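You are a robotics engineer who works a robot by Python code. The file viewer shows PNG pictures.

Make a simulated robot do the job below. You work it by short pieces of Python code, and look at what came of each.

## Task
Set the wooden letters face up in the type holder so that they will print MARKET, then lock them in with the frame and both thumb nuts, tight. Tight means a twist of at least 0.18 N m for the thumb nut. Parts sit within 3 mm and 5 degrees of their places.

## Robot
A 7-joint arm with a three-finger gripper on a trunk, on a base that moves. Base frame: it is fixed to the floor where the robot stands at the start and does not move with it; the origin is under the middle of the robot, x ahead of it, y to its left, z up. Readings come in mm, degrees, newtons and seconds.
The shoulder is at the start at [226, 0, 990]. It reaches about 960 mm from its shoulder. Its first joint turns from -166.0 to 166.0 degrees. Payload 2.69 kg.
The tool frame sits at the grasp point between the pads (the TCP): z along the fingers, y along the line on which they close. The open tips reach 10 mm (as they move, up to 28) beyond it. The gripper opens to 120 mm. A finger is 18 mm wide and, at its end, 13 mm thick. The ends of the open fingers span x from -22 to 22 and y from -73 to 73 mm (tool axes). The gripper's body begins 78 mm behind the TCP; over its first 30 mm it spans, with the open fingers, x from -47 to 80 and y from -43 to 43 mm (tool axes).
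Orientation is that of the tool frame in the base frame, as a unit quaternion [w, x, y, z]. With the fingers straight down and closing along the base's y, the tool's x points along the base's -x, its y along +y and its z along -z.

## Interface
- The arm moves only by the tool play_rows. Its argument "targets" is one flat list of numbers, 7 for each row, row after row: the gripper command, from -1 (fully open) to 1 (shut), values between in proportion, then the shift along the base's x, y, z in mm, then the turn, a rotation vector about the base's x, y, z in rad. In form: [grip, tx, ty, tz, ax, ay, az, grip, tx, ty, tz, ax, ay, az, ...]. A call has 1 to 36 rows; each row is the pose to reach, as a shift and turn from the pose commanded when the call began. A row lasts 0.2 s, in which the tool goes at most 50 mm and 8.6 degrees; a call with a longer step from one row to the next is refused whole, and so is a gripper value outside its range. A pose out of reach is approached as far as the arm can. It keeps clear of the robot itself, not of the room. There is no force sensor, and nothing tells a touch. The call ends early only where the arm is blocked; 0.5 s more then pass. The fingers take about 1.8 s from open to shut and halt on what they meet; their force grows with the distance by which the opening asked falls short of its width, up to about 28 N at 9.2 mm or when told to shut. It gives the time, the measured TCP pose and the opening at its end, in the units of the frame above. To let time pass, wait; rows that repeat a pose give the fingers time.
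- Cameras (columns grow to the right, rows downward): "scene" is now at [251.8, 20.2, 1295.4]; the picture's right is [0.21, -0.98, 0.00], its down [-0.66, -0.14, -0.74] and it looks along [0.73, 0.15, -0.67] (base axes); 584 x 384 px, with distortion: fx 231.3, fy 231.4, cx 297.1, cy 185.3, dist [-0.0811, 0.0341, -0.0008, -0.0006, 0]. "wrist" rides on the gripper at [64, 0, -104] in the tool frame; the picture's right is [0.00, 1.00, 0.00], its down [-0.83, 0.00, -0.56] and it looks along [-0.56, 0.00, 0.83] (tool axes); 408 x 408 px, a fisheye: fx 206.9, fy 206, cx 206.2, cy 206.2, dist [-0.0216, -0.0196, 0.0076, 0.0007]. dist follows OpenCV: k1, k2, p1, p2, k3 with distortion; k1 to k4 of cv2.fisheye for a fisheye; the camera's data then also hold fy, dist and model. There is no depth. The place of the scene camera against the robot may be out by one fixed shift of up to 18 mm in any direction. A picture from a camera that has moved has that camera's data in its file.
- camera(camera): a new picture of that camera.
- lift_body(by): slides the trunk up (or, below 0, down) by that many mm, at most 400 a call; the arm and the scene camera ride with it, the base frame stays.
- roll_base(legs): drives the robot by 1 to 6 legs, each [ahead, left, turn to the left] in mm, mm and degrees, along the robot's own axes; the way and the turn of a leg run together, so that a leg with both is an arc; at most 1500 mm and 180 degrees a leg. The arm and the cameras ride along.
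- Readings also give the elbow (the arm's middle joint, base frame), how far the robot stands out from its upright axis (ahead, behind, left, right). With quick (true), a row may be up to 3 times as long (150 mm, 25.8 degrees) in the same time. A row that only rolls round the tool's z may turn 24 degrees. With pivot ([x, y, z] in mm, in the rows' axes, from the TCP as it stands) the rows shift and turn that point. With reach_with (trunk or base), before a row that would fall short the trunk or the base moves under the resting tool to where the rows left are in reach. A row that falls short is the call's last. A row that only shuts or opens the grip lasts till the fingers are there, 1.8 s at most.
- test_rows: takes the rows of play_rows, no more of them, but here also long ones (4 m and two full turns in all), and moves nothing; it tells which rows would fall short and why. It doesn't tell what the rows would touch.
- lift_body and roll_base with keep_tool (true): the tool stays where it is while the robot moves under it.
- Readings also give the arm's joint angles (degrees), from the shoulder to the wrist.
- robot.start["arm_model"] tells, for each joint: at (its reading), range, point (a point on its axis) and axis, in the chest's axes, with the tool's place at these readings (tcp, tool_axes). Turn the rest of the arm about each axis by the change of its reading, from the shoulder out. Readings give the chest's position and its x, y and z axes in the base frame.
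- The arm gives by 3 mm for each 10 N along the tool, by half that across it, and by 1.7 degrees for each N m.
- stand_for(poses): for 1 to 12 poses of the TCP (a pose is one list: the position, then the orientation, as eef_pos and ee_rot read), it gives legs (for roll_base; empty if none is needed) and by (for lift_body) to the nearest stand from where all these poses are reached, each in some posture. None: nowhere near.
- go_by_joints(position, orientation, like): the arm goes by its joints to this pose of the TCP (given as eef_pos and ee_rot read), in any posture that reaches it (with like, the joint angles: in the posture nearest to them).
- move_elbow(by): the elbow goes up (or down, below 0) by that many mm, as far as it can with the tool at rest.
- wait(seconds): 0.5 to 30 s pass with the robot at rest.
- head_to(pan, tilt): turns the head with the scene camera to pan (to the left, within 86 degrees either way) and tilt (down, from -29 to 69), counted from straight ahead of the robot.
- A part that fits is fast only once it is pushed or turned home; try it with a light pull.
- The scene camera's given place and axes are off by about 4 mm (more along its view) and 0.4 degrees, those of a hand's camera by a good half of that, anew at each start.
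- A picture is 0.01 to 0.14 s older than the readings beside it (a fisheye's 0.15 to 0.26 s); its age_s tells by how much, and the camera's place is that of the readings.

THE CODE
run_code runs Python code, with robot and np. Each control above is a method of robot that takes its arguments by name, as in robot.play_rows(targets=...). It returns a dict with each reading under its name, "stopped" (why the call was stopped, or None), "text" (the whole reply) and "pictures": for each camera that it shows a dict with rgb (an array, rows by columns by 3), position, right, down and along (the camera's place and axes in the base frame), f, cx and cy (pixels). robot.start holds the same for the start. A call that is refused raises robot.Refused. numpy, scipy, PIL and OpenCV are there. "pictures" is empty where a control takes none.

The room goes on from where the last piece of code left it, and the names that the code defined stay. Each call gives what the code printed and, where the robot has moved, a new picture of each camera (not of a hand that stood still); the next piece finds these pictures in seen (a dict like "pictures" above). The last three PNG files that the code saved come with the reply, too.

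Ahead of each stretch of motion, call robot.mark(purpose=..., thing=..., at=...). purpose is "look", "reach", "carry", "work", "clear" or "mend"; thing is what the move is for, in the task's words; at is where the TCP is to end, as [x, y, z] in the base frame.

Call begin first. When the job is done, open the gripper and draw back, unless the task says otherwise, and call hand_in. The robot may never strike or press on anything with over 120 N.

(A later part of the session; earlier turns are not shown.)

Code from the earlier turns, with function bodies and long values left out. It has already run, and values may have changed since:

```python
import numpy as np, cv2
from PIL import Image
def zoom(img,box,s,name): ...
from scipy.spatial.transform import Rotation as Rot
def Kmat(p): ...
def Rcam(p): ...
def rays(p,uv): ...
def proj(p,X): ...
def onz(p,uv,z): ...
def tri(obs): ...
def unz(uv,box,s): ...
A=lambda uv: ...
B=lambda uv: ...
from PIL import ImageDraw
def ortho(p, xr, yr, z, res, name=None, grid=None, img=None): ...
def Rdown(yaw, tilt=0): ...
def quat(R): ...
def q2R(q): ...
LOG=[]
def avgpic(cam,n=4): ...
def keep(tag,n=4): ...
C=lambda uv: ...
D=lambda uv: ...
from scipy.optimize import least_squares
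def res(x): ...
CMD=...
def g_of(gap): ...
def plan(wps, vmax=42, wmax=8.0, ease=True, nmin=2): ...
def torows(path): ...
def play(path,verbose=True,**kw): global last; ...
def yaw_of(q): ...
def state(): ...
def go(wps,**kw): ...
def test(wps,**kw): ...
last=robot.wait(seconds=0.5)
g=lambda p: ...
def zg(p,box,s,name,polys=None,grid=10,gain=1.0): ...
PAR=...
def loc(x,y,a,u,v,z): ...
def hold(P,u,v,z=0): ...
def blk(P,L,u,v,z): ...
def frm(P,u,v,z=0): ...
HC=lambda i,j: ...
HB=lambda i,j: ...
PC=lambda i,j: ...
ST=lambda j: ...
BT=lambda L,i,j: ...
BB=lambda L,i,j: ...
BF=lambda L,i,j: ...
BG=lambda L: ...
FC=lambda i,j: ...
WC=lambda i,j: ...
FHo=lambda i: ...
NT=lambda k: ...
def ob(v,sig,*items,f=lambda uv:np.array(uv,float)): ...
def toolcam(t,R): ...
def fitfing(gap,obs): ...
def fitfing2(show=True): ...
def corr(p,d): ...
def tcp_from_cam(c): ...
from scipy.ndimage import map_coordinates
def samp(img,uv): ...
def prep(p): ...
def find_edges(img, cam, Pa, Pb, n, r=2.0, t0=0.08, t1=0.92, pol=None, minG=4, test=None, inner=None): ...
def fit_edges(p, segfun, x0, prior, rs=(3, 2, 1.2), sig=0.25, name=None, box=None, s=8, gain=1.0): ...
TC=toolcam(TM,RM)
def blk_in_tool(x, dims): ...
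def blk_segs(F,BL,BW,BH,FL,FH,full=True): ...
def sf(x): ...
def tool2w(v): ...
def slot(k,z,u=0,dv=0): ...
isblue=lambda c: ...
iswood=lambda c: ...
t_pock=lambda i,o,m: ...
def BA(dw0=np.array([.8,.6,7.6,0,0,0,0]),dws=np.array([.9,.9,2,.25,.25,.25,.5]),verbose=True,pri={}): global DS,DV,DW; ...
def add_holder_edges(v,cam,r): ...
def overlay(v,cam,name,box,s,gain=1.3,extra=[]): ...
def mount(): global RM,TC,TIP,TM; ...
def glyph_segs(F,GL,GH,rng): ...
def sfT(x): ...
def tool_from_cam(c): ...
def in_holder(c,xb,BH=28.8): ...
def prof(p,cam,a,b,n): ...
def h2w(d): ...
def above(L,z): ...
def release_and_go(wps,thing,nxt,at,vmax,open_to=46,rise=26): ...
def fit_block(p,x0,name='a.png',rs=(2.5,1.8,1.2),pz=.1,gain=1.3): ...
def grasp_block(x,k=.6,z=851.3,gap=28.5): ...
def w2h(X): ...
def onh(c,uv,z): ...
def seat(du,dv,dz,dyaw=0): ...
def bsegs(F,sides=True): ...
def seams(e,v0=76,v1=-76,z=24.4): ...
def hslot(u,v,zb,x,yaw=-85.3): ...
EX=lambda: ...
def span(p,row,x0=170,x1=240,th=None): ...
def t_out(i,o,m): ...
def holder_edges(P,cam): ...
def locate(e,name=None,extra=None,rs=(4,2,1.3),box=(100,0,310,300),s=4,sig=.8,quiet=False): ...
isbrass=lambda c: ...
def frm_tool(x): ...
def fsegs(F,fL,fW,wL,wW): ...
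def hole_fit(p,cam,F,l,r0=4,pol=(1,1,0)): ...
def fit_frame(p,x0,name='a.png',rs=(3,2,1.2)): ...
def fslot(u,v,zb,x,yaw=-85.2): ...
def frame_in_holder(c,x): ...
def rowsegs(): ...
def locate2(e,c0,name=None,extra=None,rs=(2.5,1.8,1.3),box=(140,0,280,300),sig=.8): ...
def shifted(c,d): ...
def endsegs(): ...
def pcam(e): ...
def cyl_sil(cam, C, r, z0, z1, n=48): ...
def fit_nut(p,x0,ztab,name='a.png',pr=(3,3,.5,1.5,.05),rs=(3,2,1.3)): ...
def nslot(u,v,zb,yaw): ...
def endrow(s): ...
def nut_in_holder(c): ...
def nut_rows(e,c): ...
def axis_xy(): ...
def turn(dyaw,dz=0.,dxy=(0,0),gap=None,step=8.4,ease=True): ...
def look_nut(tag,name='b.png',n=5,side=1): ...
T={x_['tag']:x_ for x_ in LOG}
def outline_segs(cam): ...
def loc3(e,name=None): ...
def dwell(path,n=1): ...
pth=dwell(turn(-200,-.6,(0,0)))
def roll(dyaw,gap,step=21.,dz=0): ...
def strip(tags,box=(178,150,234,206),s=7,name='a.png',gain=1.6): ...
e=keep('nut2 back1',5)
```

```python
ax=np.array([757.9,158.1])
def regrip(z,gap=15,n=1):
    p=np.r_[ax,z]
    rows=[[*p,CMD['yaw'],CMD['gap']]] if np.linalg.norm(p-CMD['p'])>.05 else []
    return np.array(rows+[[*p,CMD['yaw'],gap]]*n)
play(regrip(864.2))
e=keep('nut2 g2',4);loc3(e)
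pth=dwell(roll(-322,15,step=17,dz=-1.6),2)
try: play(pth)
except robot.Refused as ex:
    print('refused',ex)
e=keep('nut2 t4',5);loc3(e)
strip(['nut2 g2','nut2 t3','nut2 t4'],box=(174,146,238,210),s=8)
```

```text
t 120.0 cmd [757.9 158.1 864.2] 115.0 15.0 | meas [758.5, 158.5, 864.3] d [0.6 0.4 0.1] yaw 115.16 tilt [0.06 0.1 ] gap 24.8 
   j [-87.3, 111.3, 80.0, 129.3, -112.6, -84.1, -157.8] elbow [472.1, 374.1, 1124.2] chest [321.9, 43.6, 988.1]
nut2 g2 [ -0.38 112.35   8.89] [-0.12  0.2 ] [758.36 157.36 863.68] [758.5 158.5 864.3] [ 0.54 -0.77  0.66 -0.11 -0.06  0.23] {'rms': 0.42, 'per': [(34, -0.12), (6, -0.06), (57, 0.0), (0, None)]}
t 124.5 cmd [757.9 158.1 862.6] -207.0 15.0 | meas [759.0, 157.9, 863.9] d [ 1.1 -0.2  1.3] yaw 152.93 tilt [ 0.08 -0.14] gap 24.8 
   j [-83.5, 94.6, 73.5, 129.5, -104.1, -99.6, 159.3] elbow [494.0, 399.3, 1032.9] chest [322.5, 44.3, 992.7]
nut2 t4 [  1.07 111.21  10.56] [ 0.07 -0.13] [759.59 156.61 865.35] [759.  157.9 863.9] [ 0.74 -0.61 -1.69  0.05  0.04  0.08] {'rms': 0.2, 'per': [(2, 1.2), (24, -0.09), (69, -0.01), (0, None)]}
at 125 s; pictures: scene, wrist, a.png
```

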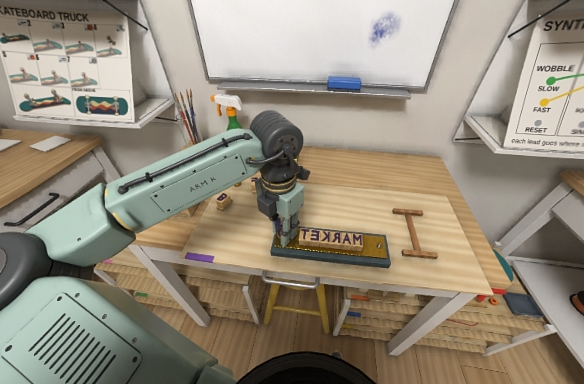

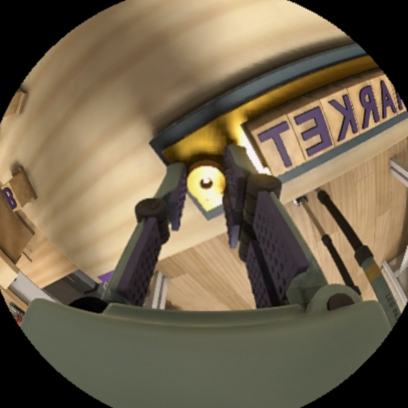

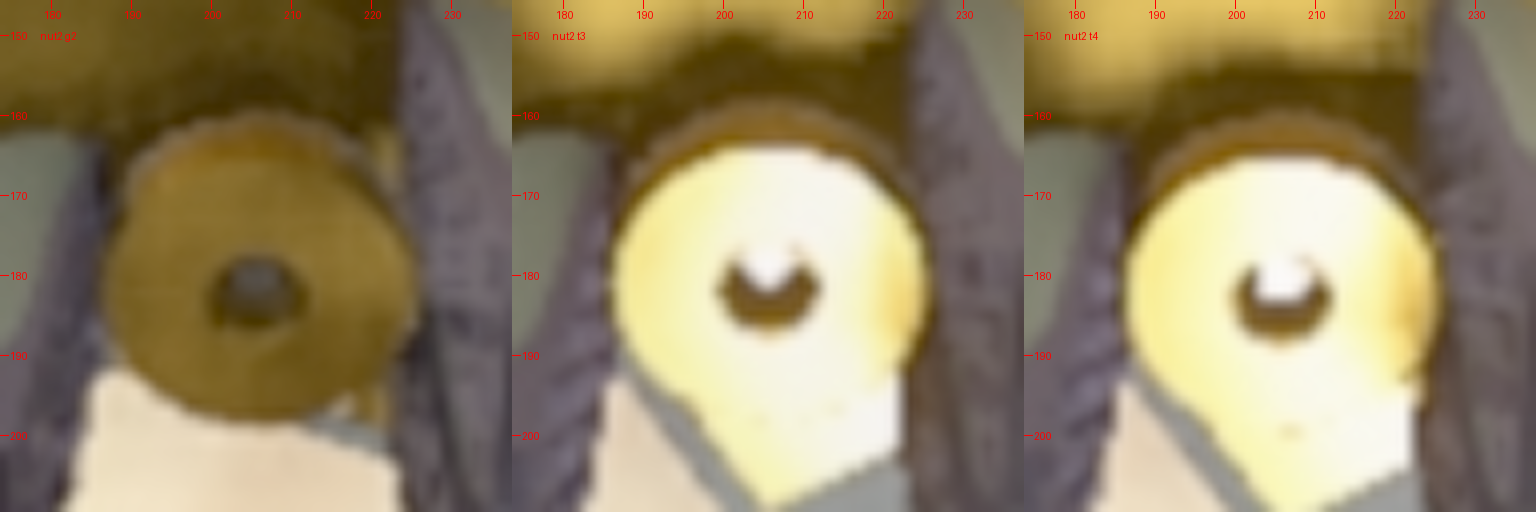

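```python
T={x_['tag']:x_ for x_ in LOG}
def axis_height(c,uv,v=112.1,u=.05):
    d=rays(c,[uv])[0]; o=c['position']; a=hold(PAR,u,v)
    t=((a[:2]-o[:2])@d[:2])/(d[:2]@d[:2]); P=o+t*d
    return round(P[2]-a[2],2),round(np.cross(np.r_[d[:2]/np.linalg.norm(d[:2]),0],P-a)[2],2)
for t,uv in[('nut2 on2',(205.2,179.7)),('nut2 t2',(205.3,180.8)),('nut2 t3',(205.5,181.3)),('nut2 open1',(204.5,181.2)),('nut2 back1',(204.6,180.7)),('nut2 g2',(205.5,182.2)),('nut2 t4',(205.8,182.6))]:
    if t=='nut2 on2': loc3(T[t])
    print(t,axis_height(T[t]['cam'],uv))
c=T['nut2 t2']['cam']
print('frame top from its corner',[ (z,onh(c,[(223,129.5)],z)[0]) for z in(4,6,8)])
zg(T['nut2 t2']['w'],(5,170,110,245),12,'b.png',gain=1.3)
zg(e['s'],(260,200,400,275),9,'c.png',gain=1.3)
```

```text
nut2 on2 [  1.25 112.28  15.14] [0.13 0.25] [759.89 157.35 869.94] [760.2 157.4 871.5] [ 0.74 -1.36  1.73 -0.2  -0.04  0.16] {'rms': 0.43, 'per': [(47, -0.11), (4, -0.12), (57, 0.0), (0, None)]}
nut2 on2 (np.float64(22.4), np.float64(-1.52))
nut2 t2 (np.float64(21.31), np.float64(-0.72))
nut2 t3 (np.float64(21.42), np.float64(0.43))
nut2 open1 (np.float64(20.89), np.float64(0.31))
nut2 back1 (np.float64(20.49), np.float64(0.01))
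nut2 g2 (np.float64(20.55), np.float64(0.19))
nut2 t4 (np.float64(19.57), np.float64(0.27))
frame top from its corner [(4, array([-27.06, 128.6 ,   4.  ])), (6, array([-27.52, 128.52,   6.  ])), (8, array([-27.98, 128.45,   8.  ]))]
at 125 s; pictures: b.png, c.png
```

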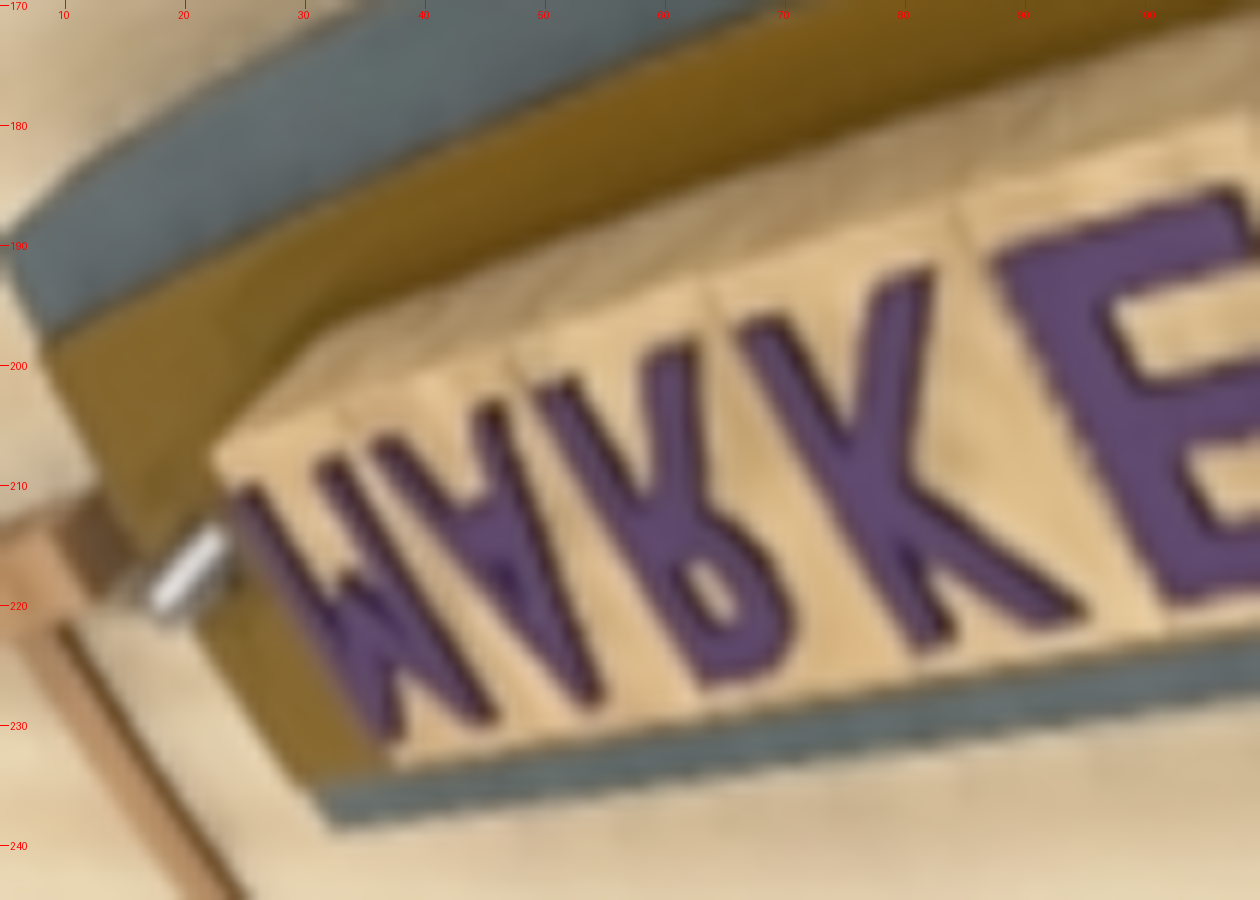

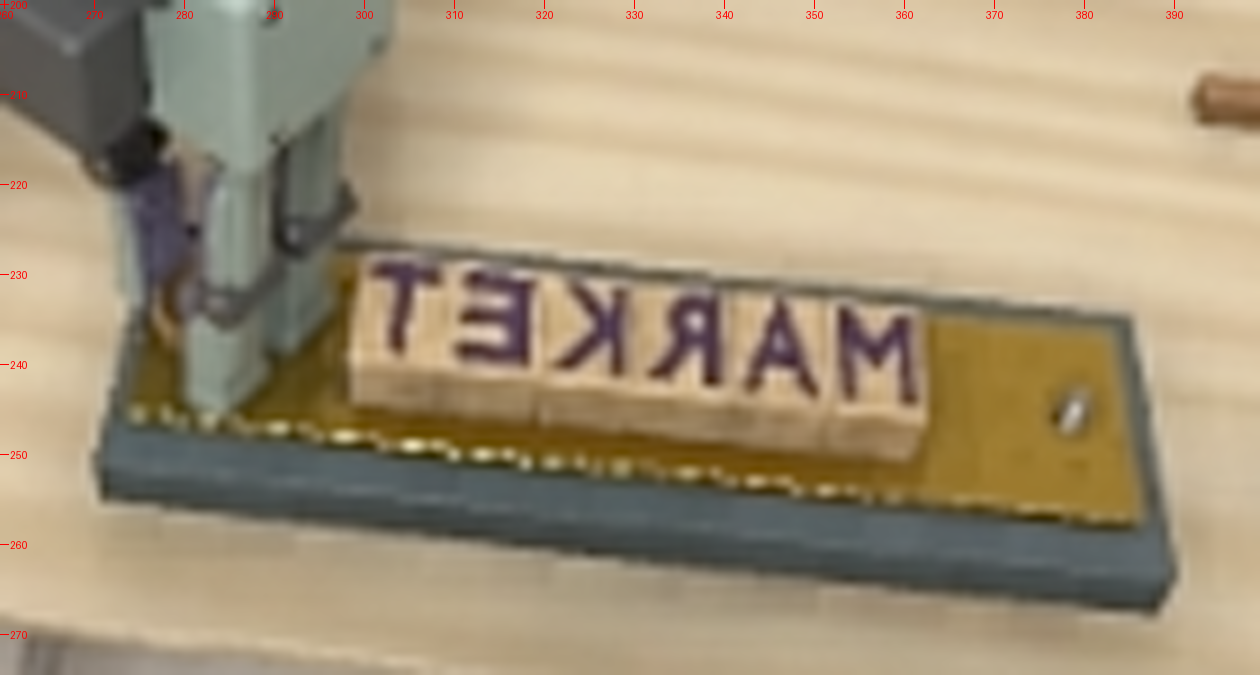

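```python
def stroke(z0,dyaw=-322,dz=-1.1,back=322,gap=15,step=19):
    pa=np.array([[*CMD['p'],CMD['yaw'],33]])
    pb=roll(back,33,step=23,dz=z0-CMD['p'][2])
    play(np.vstack([pa,pb,[[*pb[-1][:4],gap]]]),verbose=False)
    play(dwell(roll(dyaw,gap,step=step,dz=dz),2))
def hole_center(e,guess=(205.5,182)):
    # rim of the nut's top face, near half and sides: fit a circle at a height on the stud's axis
    return None
stroke(862.2)
e=keep('nut2 t5',5);loc3(e)
strip(['nut2 t3','nut2 t4','nut2 t5'],box=(174,146,238,210),s=8)
```

```text
t 133.9 cmd [757.9 158.1 861.1] -207.0 15.0 | meas [758.2, 159.0, 861.6] d [0.3 0.9 0.5] yaw 152.93 tilt [ 0. -0.] gap 24.8 
   j [-83.4, 94.0, 73.5, 129.7, -103.7, -100.0, 159.0] elbow [494.2, 397.8, 1025.2] chest [321.2, 44.4, 992.1]
nut2 t5 [ -0.22 112.07   6.07] [-0.04 -0.02] [758.3  157.32 860.87] [758.2 159.  861.6] [ 1.26 -0.34  0.02  0.03  0.06  0.05] {'rms': 0.09, 'per': [(0, None), (18, -0.06), (67, 0.01), (0, None)]}
at 134 s; pictures: scene, wrist, a.png
```

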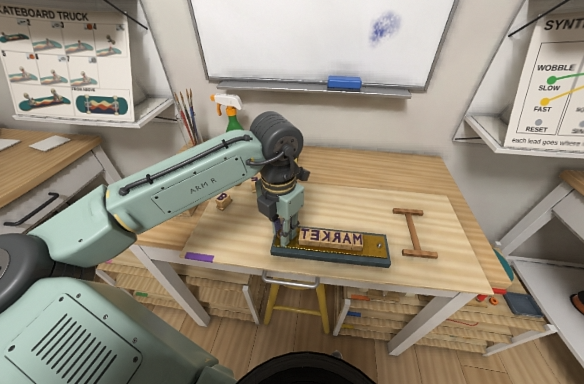

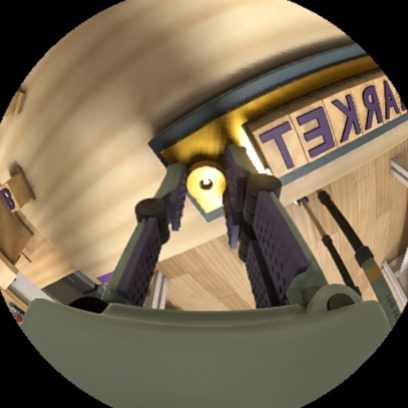

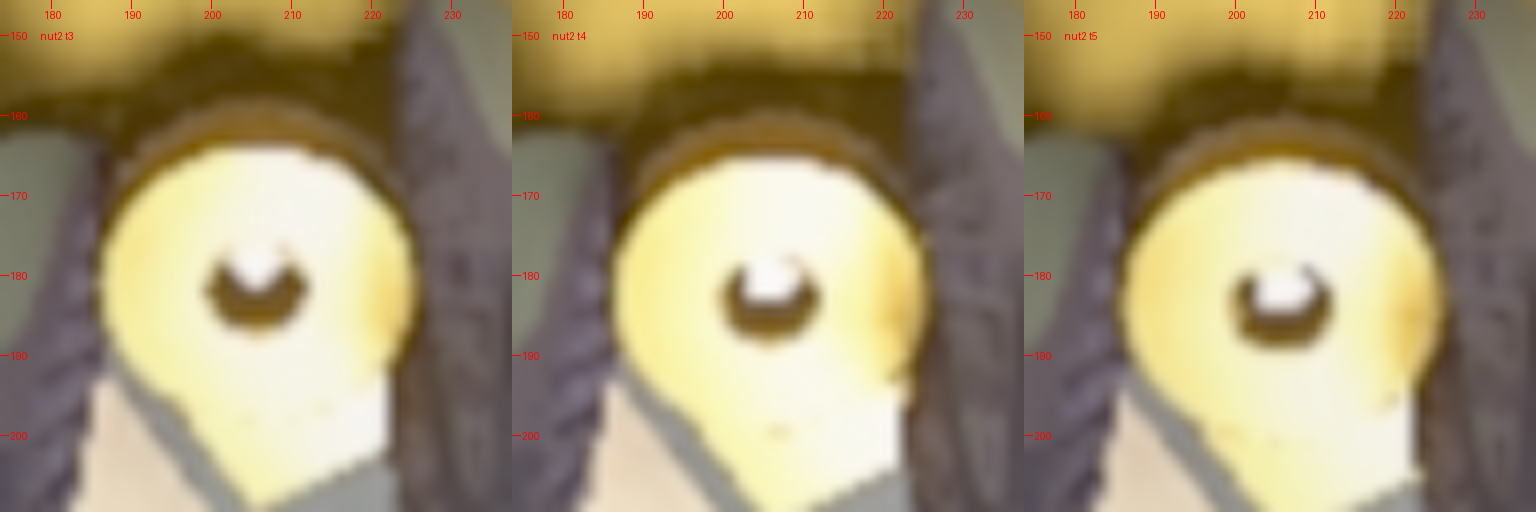

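```python
def circ_segs(C,r,angs,pol,inward=True,minG=4):
    sg=[]
    for a in np.radians(angs):
        P=lambda t:C+r*np.array([np.cos(t),np.sin(t),0])
        sg.append((P(a-.05),P(a+.05),dict(n=1,t0=.5,t1=.5,pol=pol,inner=(C-P(a))*.1,minG=minG)))
    return sg
def nut_top(e,z0=None,v=112.1,name=None,quiet=False):
    # the hole's rim and the near rim of the top face, in the tool frame; the depth comes from the stud's axis
    def sf(x):
        C=np.array([x[0],x[1],15.])
        return TC,circ_segs(C,x[2],np.arange(-55,56,5),(-1,-1,0))+circ_segs(C,x[3],np.arange(105,256,10),(1,1,0))
    best=None
    for x0 in(-2,0,2):
        x,sd,info=fit_edges(e['w'],sf,[x0,.3,11.8,3.9],np.array([3,3,.25,.25]),rs=(2,1.5,1.2))
        n=sum(a for a,b in info['per']); sc=n/(info['rms']+.1)
        if best is None or sc>best[0]: best=(sc,x,info)
    x=best[1]; uv=proj(TC,[x[0],x[1],15.])[0]
    out=axis_height(e['cam'],uv,v=v)
    if not quiet: print(e['tag'],'uv',uv,'r',x[2:],'top z, side miss',out,'rms',best[2]['rms'])
    return out[0]
T={x_['tag']:x_ for x_ in LOG}
for t in('nut2 t2','nut2 t3','nut2 open1','nut2 back1','nut2 g2','nut2 t4','nut2 t5'): nut_top(T[t])
loc3(e,'b.png')
```

```text
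nut2 t2 uv [205.28 180.2 ] r [11.4   4.14] top z, side miss (np.float64(20.46), np.float64(-0.74)) rms 0.39
numpy/_core/fromnumeric.py:3860: RuntimeWarning: Mean of empty slice.
  return _methods._mean(a, axis=axis, dtype=dtype,
numpy/_core/_methods.py:144: RuntimeWarning: invalid value encountered in scalar divide
  ret = ret.dtype.type(ret / rcount)
nut2 t3 uv [205.59 186.48] r [11.8  3.9] top z, side miss (np.float64(28.14), np.float64(0.58)) rms nan
nut2 open1 uv [204.34 181.79] r [11.84  3.69] top z, side miss (np.float64(21.71), np.float64(0.21)) rms 0.16
nut2 back1 uv [204.37 180.86] r [11.27  3.32] top z, side miss (np.float64(20.71), np.float64(-0.13)) rms 0.32
nut2 g2 uv [205.28 183.04] r [11.89  3.86] top z, side miss (np.float64(21.69), np.float64(0.05)) rms 0.23
nut2 t4 uv [205.66 182.95] r [11.91  3.81] top z, side miss (np.float64(20.06), np.float64(0.18)) rms 0.14
nut2 t5 uv [205.81 183.95] r [12.2   3.95] top z, side miss (np.float64(19.86), np.float64(0.23)) rms 0.16
nut2 t5 [ -0.22 112.07   6.07] [-0.04 -0.02] [758.3  157.32 860.87] [758.2 159.  861.6] [ 1.26 -0.34  0.02  0.03  0.06  0.05] {'rms': 0.09, 'per': [(0, None), (18, -0.06), (67, 0.01), (0, None)]}
at 134 s; pictures: b.png
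```

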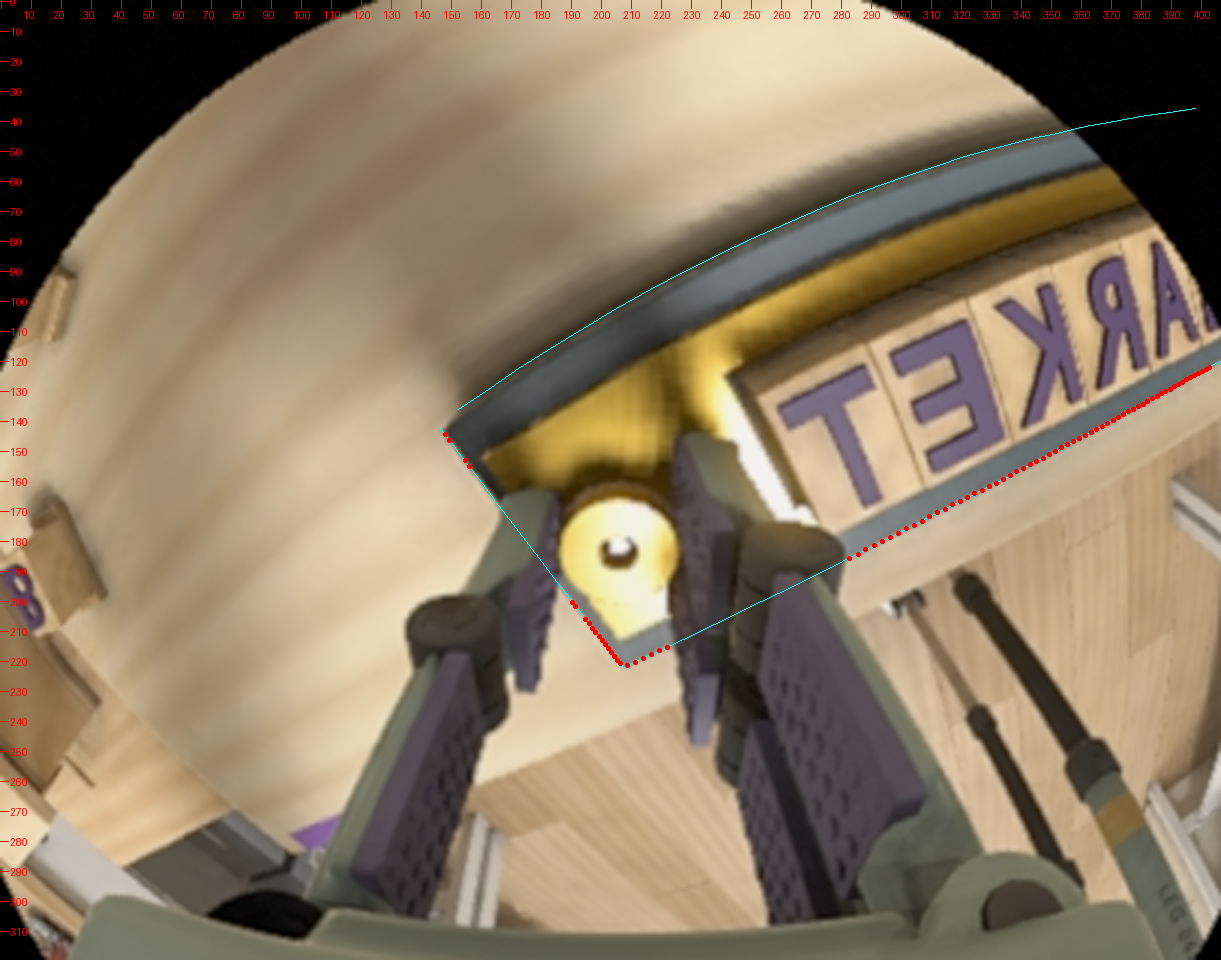

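```python
from scipy.ndimage import gaussian_filter
GM=np.zeros((408,408),np.uint8)
cv2.fillPoly(GM,[np.array([(183,158),(222,140),(250,140),(290,175),(345,290),(400,310),(400,408),(0,408),(10,300),(90,295),(130,195),(160,158)])],1)
def hp(p):
    if 'hp' not in p:
        g=np.log(p['f32']+12); p['hp']=np.stack([gaussian_filter(g[...,k],.8)-gaussian_filter(g[...,k],4) for k in range(3)],-1)
    return p['hp']
def model_pts():
    P=[hold(PAR,u,v,25.5) for u in np.arange(-15,15.1,.7) for v in np.arange(-69,71,.7)]
    a,b=PAR['HW']/2,PAR['HL']/2
    return np.array(P)
MP=model_pts()
def register(eref,e,side=1):
    cr=eref['cam']; cl=w2h(cr['position']); a,b=PAR['HW']/2,PAR['HL']/2; P=[MP]
    for s in(1,-1):
        if cl[0]*s<a: P.append([hold(PAR,s*a+d,v) for d in np.arange(-2,2.1,.5) for v in np.arange(-b,b,.8)])
        if cl[1]*s<b: P.append([hold(PAR,u,s*b+d) for d in np.arange(-2,2.1,.5) for u in np.arange(-a,a,.5)])
    P=np.vstack(P); uv=proj(cr,P); ok=(np.hypot(uv[:,0]-206,uv[:,1]-206)<212)&(uv.min(1)>6)&(uv.max(1)<400)
    P,uv=P[ok],uv[ok]; ok=cv2.dilate(GM,np.ones((9,9),np.uint8))[uv[:,1].round().astype(int),uv[:,0].round().astype(int)]==0
    ok|=(np.abs(uv[:,0]-205)<15)&(uv[:,1]>206)&(uv[:,1]<240)
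    P,uv=P[ok],uv[ok]
    sm=lambda im,q:np.stack([map_coordinates(im[...,k],[q[:,1],q[:,0]],order=1,mode='nearest') for k in range(3)],-1)
    ref=sm(hp(eref['w']),uv); c0=shifted(cr,e['pos']-eref['pos']); im=hp(e['w'])
    Rz=Rot.from_euler('z',yaw_of(e['q'])[0]-yaw_of(eref['q'])[0],degrees=True).as_matrix()
    c0['position']=e['pos']+Rz@(cr['position']-eref['pos']); c0['right'],c0['down'],c0['along']=(Rz@Rcam(cr)).T
    f=lambda x:np.r_[x/np.array([2,2,2,.15,.15,.5])*.15,(sm(im,proj(corr(c0,x),P))-ref).ravel()]
    s=least_squares(f,np.zeros(6),loss='soft_l1',f_scale=.05,x_scale=[1,1,1,.3,.3,.3],diff_step=None)
    e['cam']=corr(c0,s.x); tp,Rt=tool_from_cam(e['cam'])
    print(e['tag'],'tcp',tp,'read',e['pos'],'yaw',round(np.degrees(np.arctan2(-Rt[0,1],Rt[1,1])),2),'read',round(yaw_of(e['q'])[0],2),'res',round(np.std(s.fun)/np.std(ref),2))
REF=T['nut2 t5']
for t in('nut2 t3','nut2 open1','nut2 t4','nut2 t5'):
    if t!='nut2 t5': register(REF,T[t])
    if t!='nut2 t3': nut_top(T[t])
print(axis_height(T['nut2 t3']['cam'],(205.5,181.8)))
```

```text
nut2 t3 tcp [757.88 157.4  864.74] read [757.2 159.4 864.1] yaw 154.05 read 153.07 res 0.13
nut2 open1 tcp [758.19 156.47 865.91] read [758.3 157.8 866.4] yaw 152.83 read 153.04 res 0.14
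nut2 open1 uv [204.34 181.79] r [11.84  3.69] top z, side miss (np.float64(21.46), np.float64(0.17)) rms 0.16
nut2 t4 tcp [758.8  157.08 864.  ] read [759.  157.9 863.9] yaw 152.87 read 152.93 res 0.12
nut2 t4 uv [205.66 182.95] r [11.91  3.81] top z, side miss (np.float64(20.6), np.float64(0.15)) rms 0.14
nut2 t5 uv [205.81 183.95] r [12.2   3.95] top z, side miss (np.float64(19.86), np.float64(0.23)) rms 0.16
(np.float64(21.74), np.float64(0.08))
at 134 s; pictures: none, as the robot has not moved
```

```python
zg(T['nut2 t5']['w'],(145,135,245,230),11,'a.png',gain=1.3)
zg(T['nut2 t2']['w'],(160,105,245,225),9,'b.png',gain=1.3)
# frame's long edges from both sides
def frame_edge(e,s,z,vr,pol):
    t,m,nr,G=find_edges(prep(e['w']),e['cam'],hold(PAR,s*28.8,vr[0],z),hold(PAR,s*28.8,vr[1],z),20,r=3,pol=pol,inner=h2w([-s,0,0]))
    return m
m1=frame_edge(T['nut2 t2'],1,6,(100,122),(-1,-.5,1));m2=frame_edge(T['nut2 t5'],-1,6,(113,125),(-1,-1,0))
for z in(4,5,6,7,8):
    print(z,np.median(onh(T['nut2 t2']['cam'],m1,z)[:,0]).round(2),np.median(onh(T['nut2 t5']['cam'],m2,z)[:,0]).round(2))
```

```text
4 30.73 -28.97
5 30.07 -28.35
6 29.41 -27.74
7 28.74 -27.12
8 28.08 -26.5
at 134 s; pictures: a.png, b.png
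```

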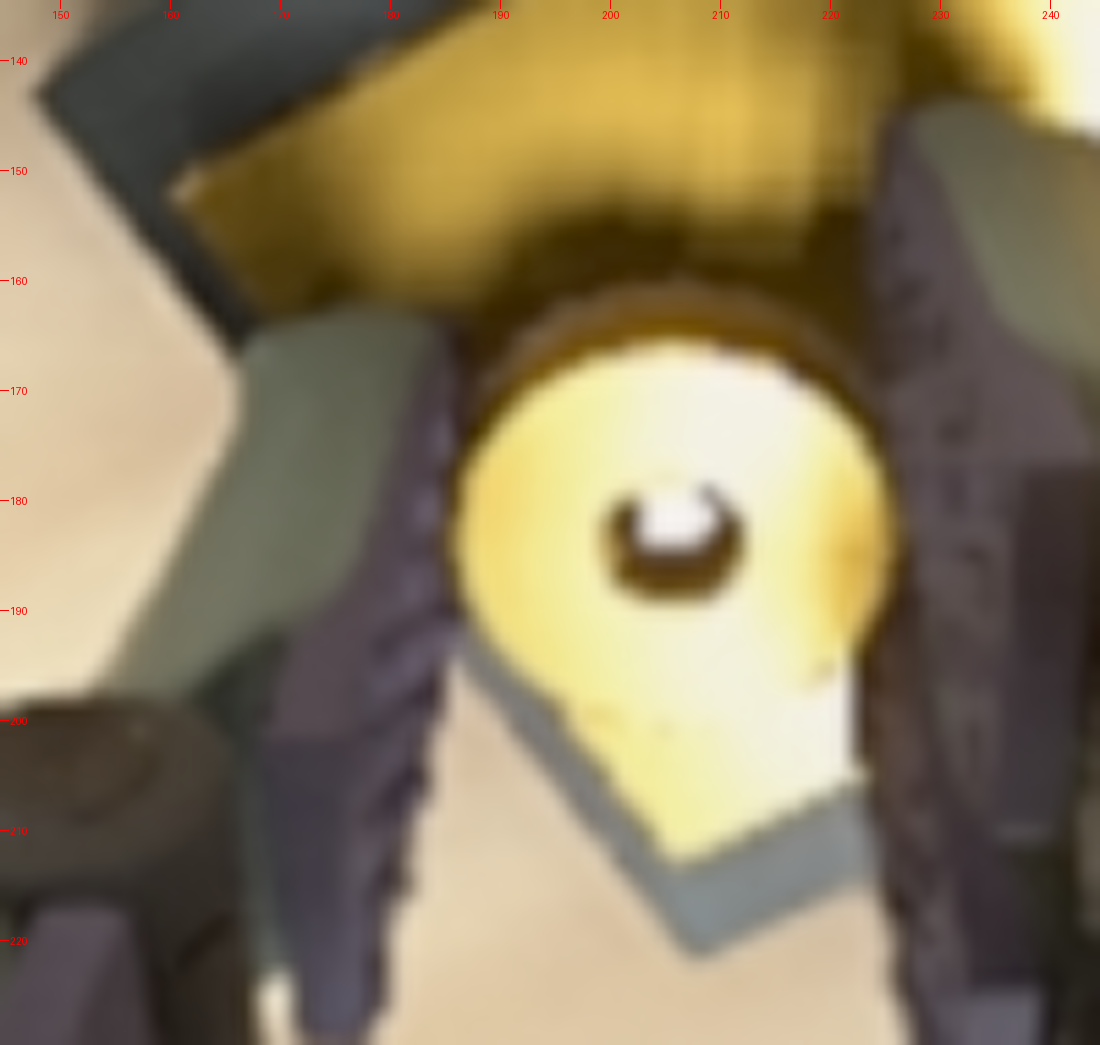

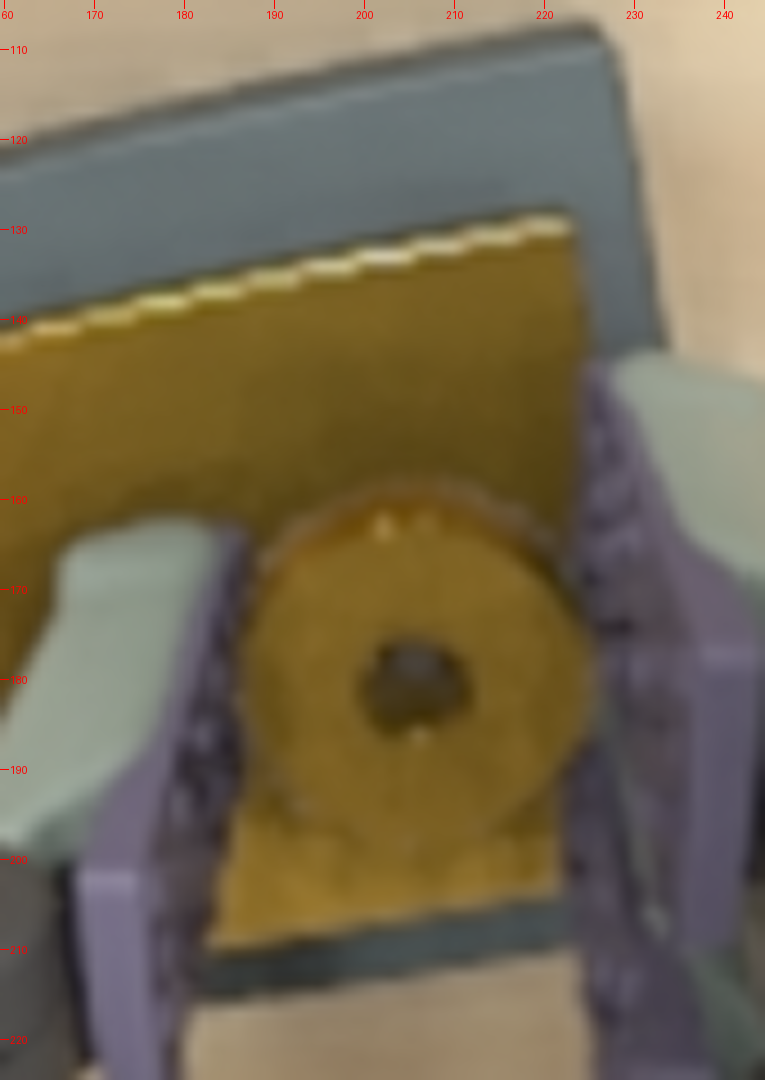

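```python
def stroke(z0,dyaw=-322,dz=-.9,back=322,gap=15,step=22.5):
    pa=np.array([[*CMD['p'],CMD['yaw'],33]])
    pb=roll(back,33,step=23.5,dz=z0-CMD['p'][2])
    play(np.vstack([pa,pb,[[*pb[-1][:4],gap]]]),verbose=False)
    play(dwell(roll(dyaw,gap,step=step,dz=dz),1))
hs=[19.86]
for k in(6,7,8):
    stroke(861.7)
    e=keep('nut2 t%d'%k,5);register(REF,e);hs.append(nut_top(e))
    if hs[-2]-hs[-1]<.3 or last['stopped']: print('small advance');break
strip([x_['tag'] for x_ in LOG[-3:]],box=(174,146,238,210),s=8)
```

```text
t 142.2 cmd [757.9 158.1 860.8] -207.0 15.0 | meas [758.4, 157.4, 862.5] d [ 0.5 -0.7  1.7] yaw 153.18 tilt [0.19 0.31] gap 24.1 
   j [-83.2, 94.4, 73.0, 129.6, -104.0, -100.3, 158.6] elbow [498.3, 396.5, 1024.9] chest [322.0, 44.9, 987.5]
nut2 t6 tcp [758.77 156.92 862.43] read [758.4 157.4 862.5] yaw 156.22 read 153.18 res 0.14
nut2 t6 uv [205.64 183.  ] r [11.95  3.75] top z, side miss (np.float64(19.05), np.float64(0.19)) rms 0.16
t 150.8 cmd [757.9 158.1 860.8] -207.0 15.0 | meas [758.7, 158.1, 861.9] d [0.8 0.  1.1] yaw 152.82 tilt [-0.06  0.25] gap 24.8 
   j [-83.8, 95.6, 74.2, 129.7, -104.4, -98.6, 159.5] elbow [493.3, 395.5, 1034.9] chest [323.7, 44.4, 991.2]
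nut2 t7 tcp [758.21 157.24 861.91] read [758.7 158.1 861.9] yaw 152.85 read 152.82 res 0.11
nut2 t7 uv [205.66 181.62] r [11.78  3.76] top z, side miss (np.float64(17.9), np.float64(0.23)) rms 0.14
t 159.4 cmd [757.9 158.1 860.8] -207.0 15.0 | meas [757.2, 158.7, 862.3] d [-0.7  0.6  1.5] yaw 153.29 tilt [-0.06  0.25] gap 24.8 
   j [-83.3, 94.4, 73.6, 129.7, -103.8, -99.8, 158.7] elbow [495.9, 396.1, 1028.7] chest [322.6, 45.1, 991.2]
nut2 t8 tcp [758.63 156.92 861.11] read [757.2 158.7 862.3] yaw 155.28 read 153.29 res 0.13
nut2 t8 uv [205.59 186.48] r [11.8  3.9] top z, side miss (np.float64(22.53), np.float64(0.23)) rms nan
small advance
at 159 s; pictures: scene, wrist, a.png
```

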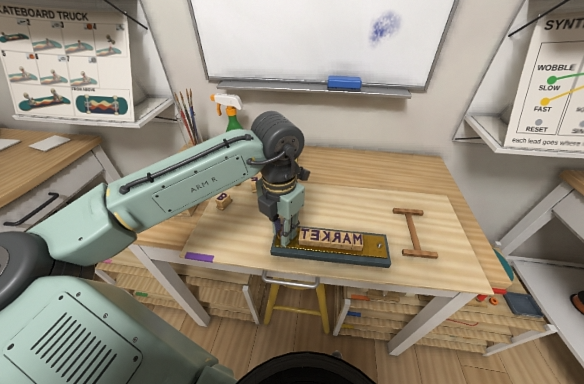

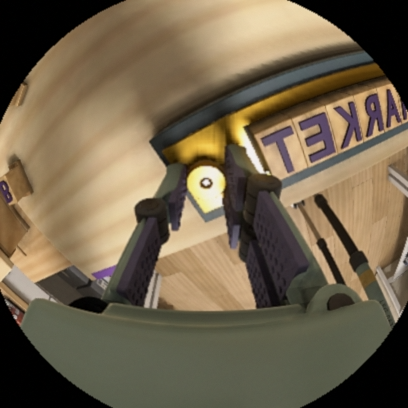

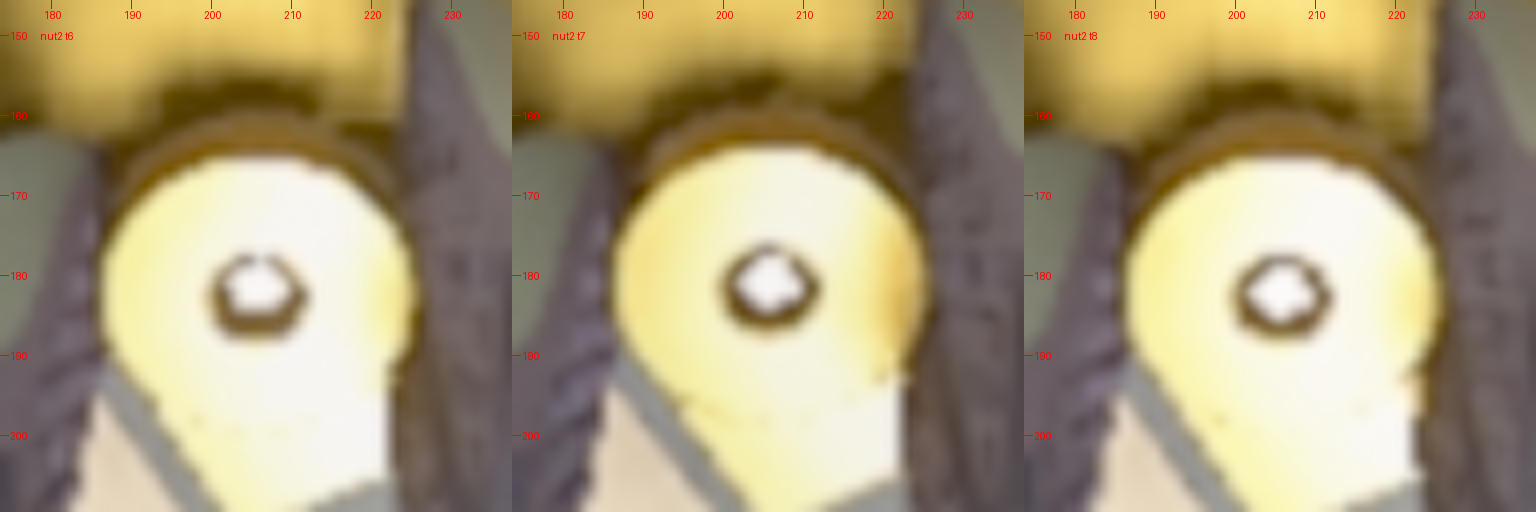

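```python
def nut_top(e,v=112.1,quiet=False,name=None):
    def sf(x):
        C=np.array([x[0],x[1],15.])
        return TC,circ_segs(C,x[2],np.arange(-55,56,5),(-1,-1,0))+circ_segs(C,x[3],np.arange(105,256,10),(1,1,0))
    best=None
    for x0 in(-2,-.7,.7,2):
        try: x,sd,info=fit_edges(e['w'],sf,[x0,.3,11.8,3.9],np.array([3,3,.25,.25]),rs=(2,1.5,1.2))
        except Exception: continue
        n=sum(a for a,b in info['per'])
        if n<8: continue
        sc=n/(info['rms']+.15)
        if best is None or sc>best[0]: best=(sc,x,info)
    x=best[1]; uv=proj(TC,[x[0],x[1],15.])[0]
    out=axis_height(e['cam'],uv,v=v)
    if not quiet: print(e['tag'],'uv',uv,'r',x[2:],'top z, side miss',float(out[0]),float(out[1]),'rms',best[2]['rms'])
    return out[0]
import warnings;warnings.filterwarnings('ignore')
nut_top(e)
T={x_['tag']:x_ for x_ in LOG}
ims=[]
for t in('above nut2','nut2 gripped','above K','nut2 t2','nut2 back1','nut2 hover','above A','A gripped'):
    c=T[t].get('cam') or pcam(T[t]); uv=proj(c,[931.5,351.5,818])[0]; print(t,uv)
    x0,y0=int(np.clip(uv[0]-18,0,372)),int(np.clip(uv[1]-18,0,372))
    zg(T[t]['w'],(x0,y0,x0+36,y0+36),11,'a.png',grid=5,gain=1.3);ims.append(np.array(Image.open('a.png')))
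Image.fromarray(np.vstack([np.hstack(ims[:4]),np.hstack(ims[4:])])).save('a.png')
d=rays(TC,[(205.4,179.7)])[0];print('top z in tool if x=.3',TC['position'][2]+d[2]*(.3-TC['position'][0])/d[0])
```

```text
nut2 t8 uv [205.73 182.77] r [11.83  3.79] top z, side miss 17.62 0.27 rms 0.15
above nut2 [343.51 192.  ]
nut2 gripped [362.16 208.76]
above K [398.34 176.36]
nut2 t2 [349.11 267.14]
nut2 back1 [ 37.62 245.7 ]
nut2 hover [ 52.15 255.31]
above A [323.17  18.18]
A gripped [339.45   9.72]
top z in tool if x=.3 19.929930731137446
at 159 s; pictures: a.png
```

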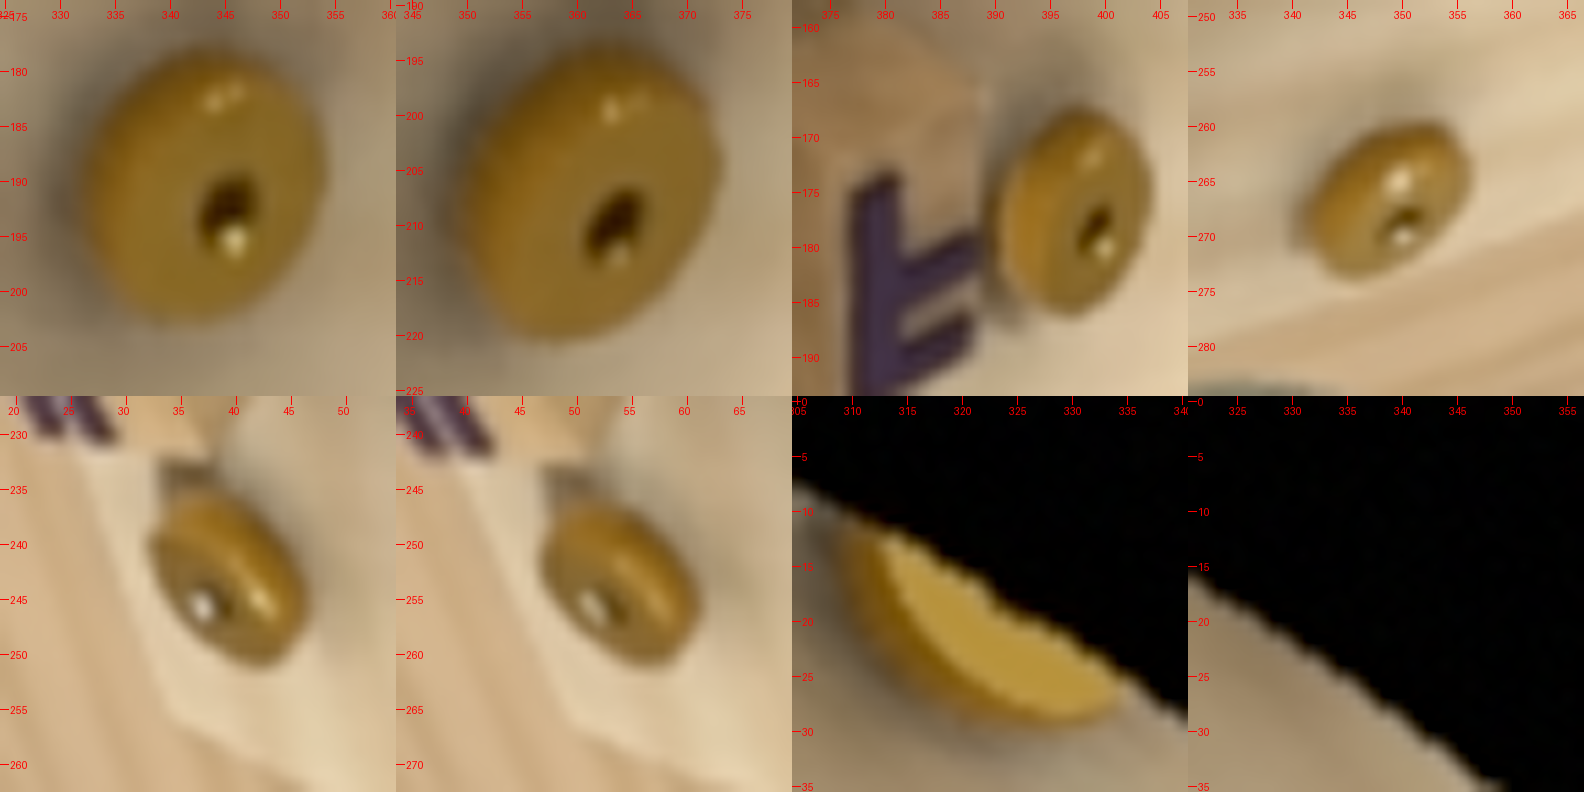

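```python
def stroke(z0,dyaw=-322,dz=-.9,back=322,gap=15,step=22.5,dw=2):
    pa=np.array([[*CMD['p'],CMD['yaw'],33]])
    pb=roll(back,33,step=23.5,dz=z0-CMD['p'][2])
    play(np.vstack([pa,pb,[[*pb[-1][:4],gap]]]),verbose=False)
    play(dwell(roll(dyaw,gap,step=step,dz=dz),dw))
hs=[17.4]
for k in(9,10):
    stroke(861.5)
    e=keep('nut2 t%d'%k,5);register(REF,e);hs.append(nut_top(e))
    if hs[-2]-hs[-1]<.3 or last['stopped']: print('small advance');break
strip([x_['tag'] for x_ in LOG[-3:]],box=(174,146,238,210),s=8)
zg(e['s'],(260,200,400,275),9,'c.png',gain=1.3)
```

```text
t 167.9 cmd [757.9 158.1 860.6] -207.0 15.0 | meas [758.8, 158.2, 860.4] d [ 0.9  0.1 -0.2] yaw 153.18 tilt [ 0. -0.] gap 24.7 
   j [-83.3, 93.8, 73.5, 129.6, -103.5, -100.1, 158.8] elbow [494.5, 395.7, 1025.9] chest [322.0, 44.0, 991.1]
nut2 t9 tcp [758.65 156.9  860.98] read [758.8 158.2 860.4] yaw 153.56 read 153.18 res 0.13
nut2 t9 uv [205.64 182.91] r [11.86  3.83] top z, side miss 17.54 0.26 rms 0.13
small advance
at 168 s; pictures: scene, wrist, a.png, c.png
```

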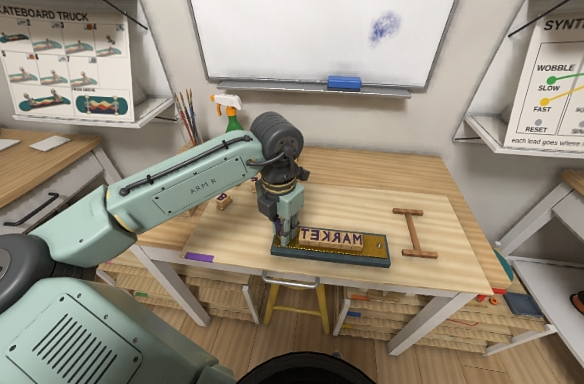

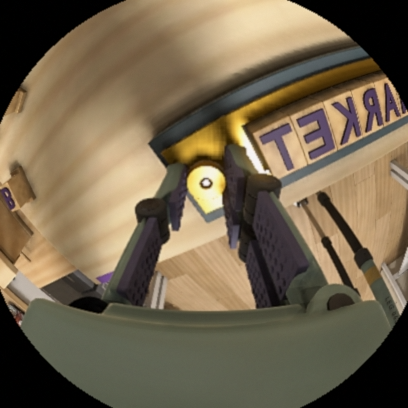

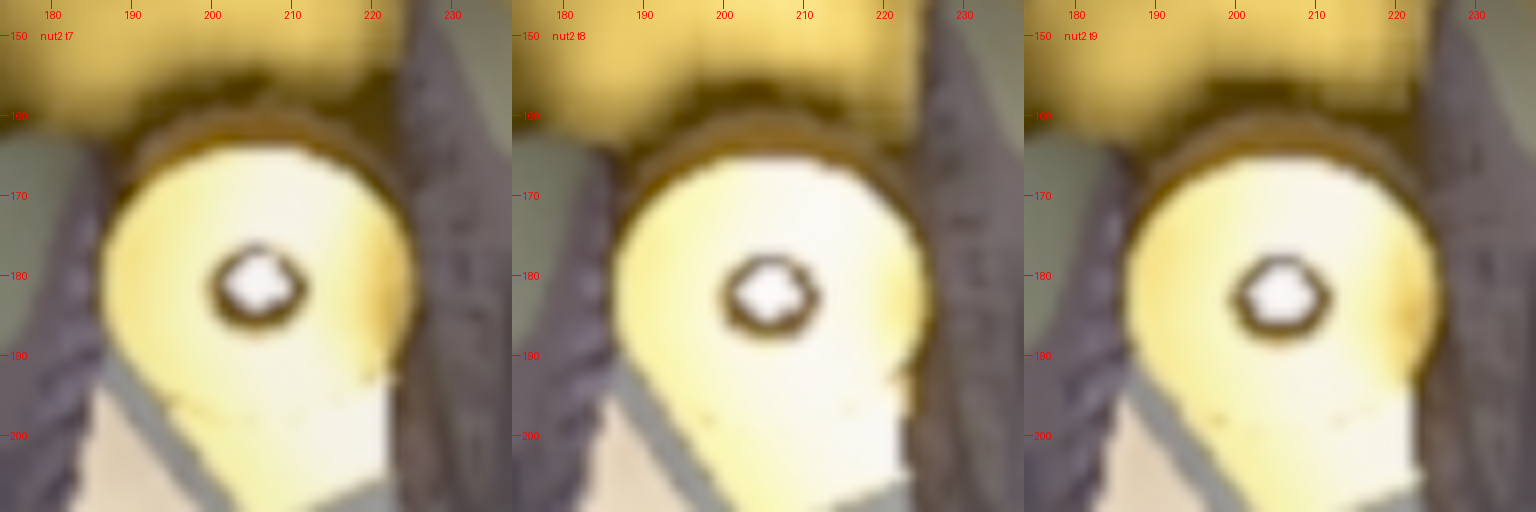

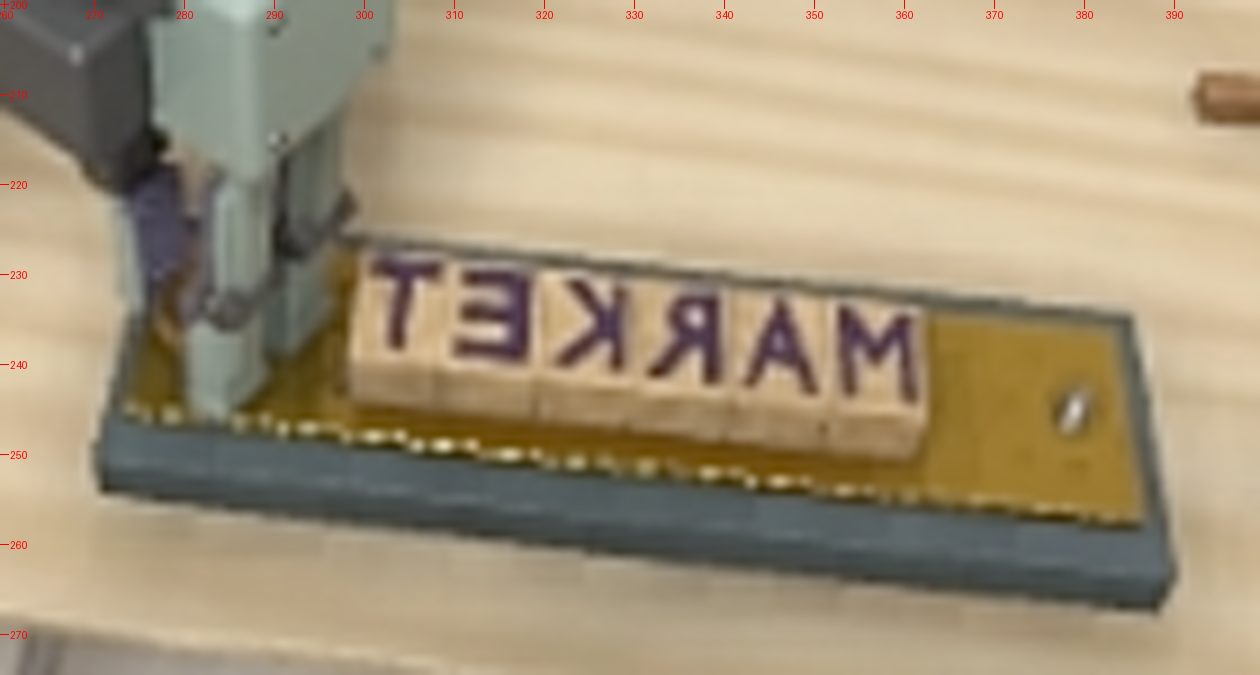

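```python
last=robot.wait(seconds=0.5);state()
e=keep('nut2 held',8);register(REF,e);nut_top(e)
robot.mark(purpose='clear',thing='thumb nut',at=[float(a) for a in CMD['p']+[0,0,30]])
play(dwell(np.array([[*CMD['p'],CMD['yaw'],33]]),2))
e=keep('nut2 free',8);register(REF,e);nut_top(e)
T={x_['tag']:x_ for x_ in LOG}
zg(T['nut2 t4']['s'],(340,222,400,272),12,'a.png',gain=1.3);zg(e['s'],(340,222,400,272),12,'b.png',gain=1.3)
Image.fromarray(np.hstack([np.array(Image.open('a.png')),np.array(Image.open('b.png'))])).save('a.png')
zg(e['w'],(145,100,300,230),8,'b.png',gain=1.3)
```

```text
t 168.4 cmd [757.9 158.1 860.6] -207.0 15.0 | meas [758.8, 158.2, 860.4] d [ 0.9  0.1 -0.2] yaw 153.04 tilt [ 0. -0.] gap 24.7 
   j [-83.2, 93.9, 73.5, 129.6, -103.5, -100.2, 158.9] elbow [494.5, 395.7, 1025.9] chest [322.0, 44.0, 991.1]
nut2 held tcp [758.79 156.94 860.91] read [758.8 158.2 860.4] yaw 153.21 read 153.04 res 0.11
nut2 held uv [205.61 183.06] r [11.92  3.75] top z, side miss 17.56 0.18 rms 0.15
t 169.3 cmd [757.9 158.1 860.6] -207.0 33.0 | meas [758.4, 158.1, 861.1] d [0.5 0.  0.5] yaw 153.04 tilt [ 0. -0.] gap 33.7 
   j [-83.3, 93.8, 73.4, 129.7, -103.6, -100.2, 158.9] elbow [494.5, 395.7, 1025.9] chest [321.9, 44.0, 991.1]
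nut2 free tcp [757.67 156.67 861.01] read [758.4 158.1 861.1] yaw 153.16 read 153.04 res 0.14
nut2 free uv [204.42 181.56] r [11.74  3.83] top z, side miss 17.33 0.21 rms 0.15
at 169 s; pictures: scene, wrist, a.png, b.png
```

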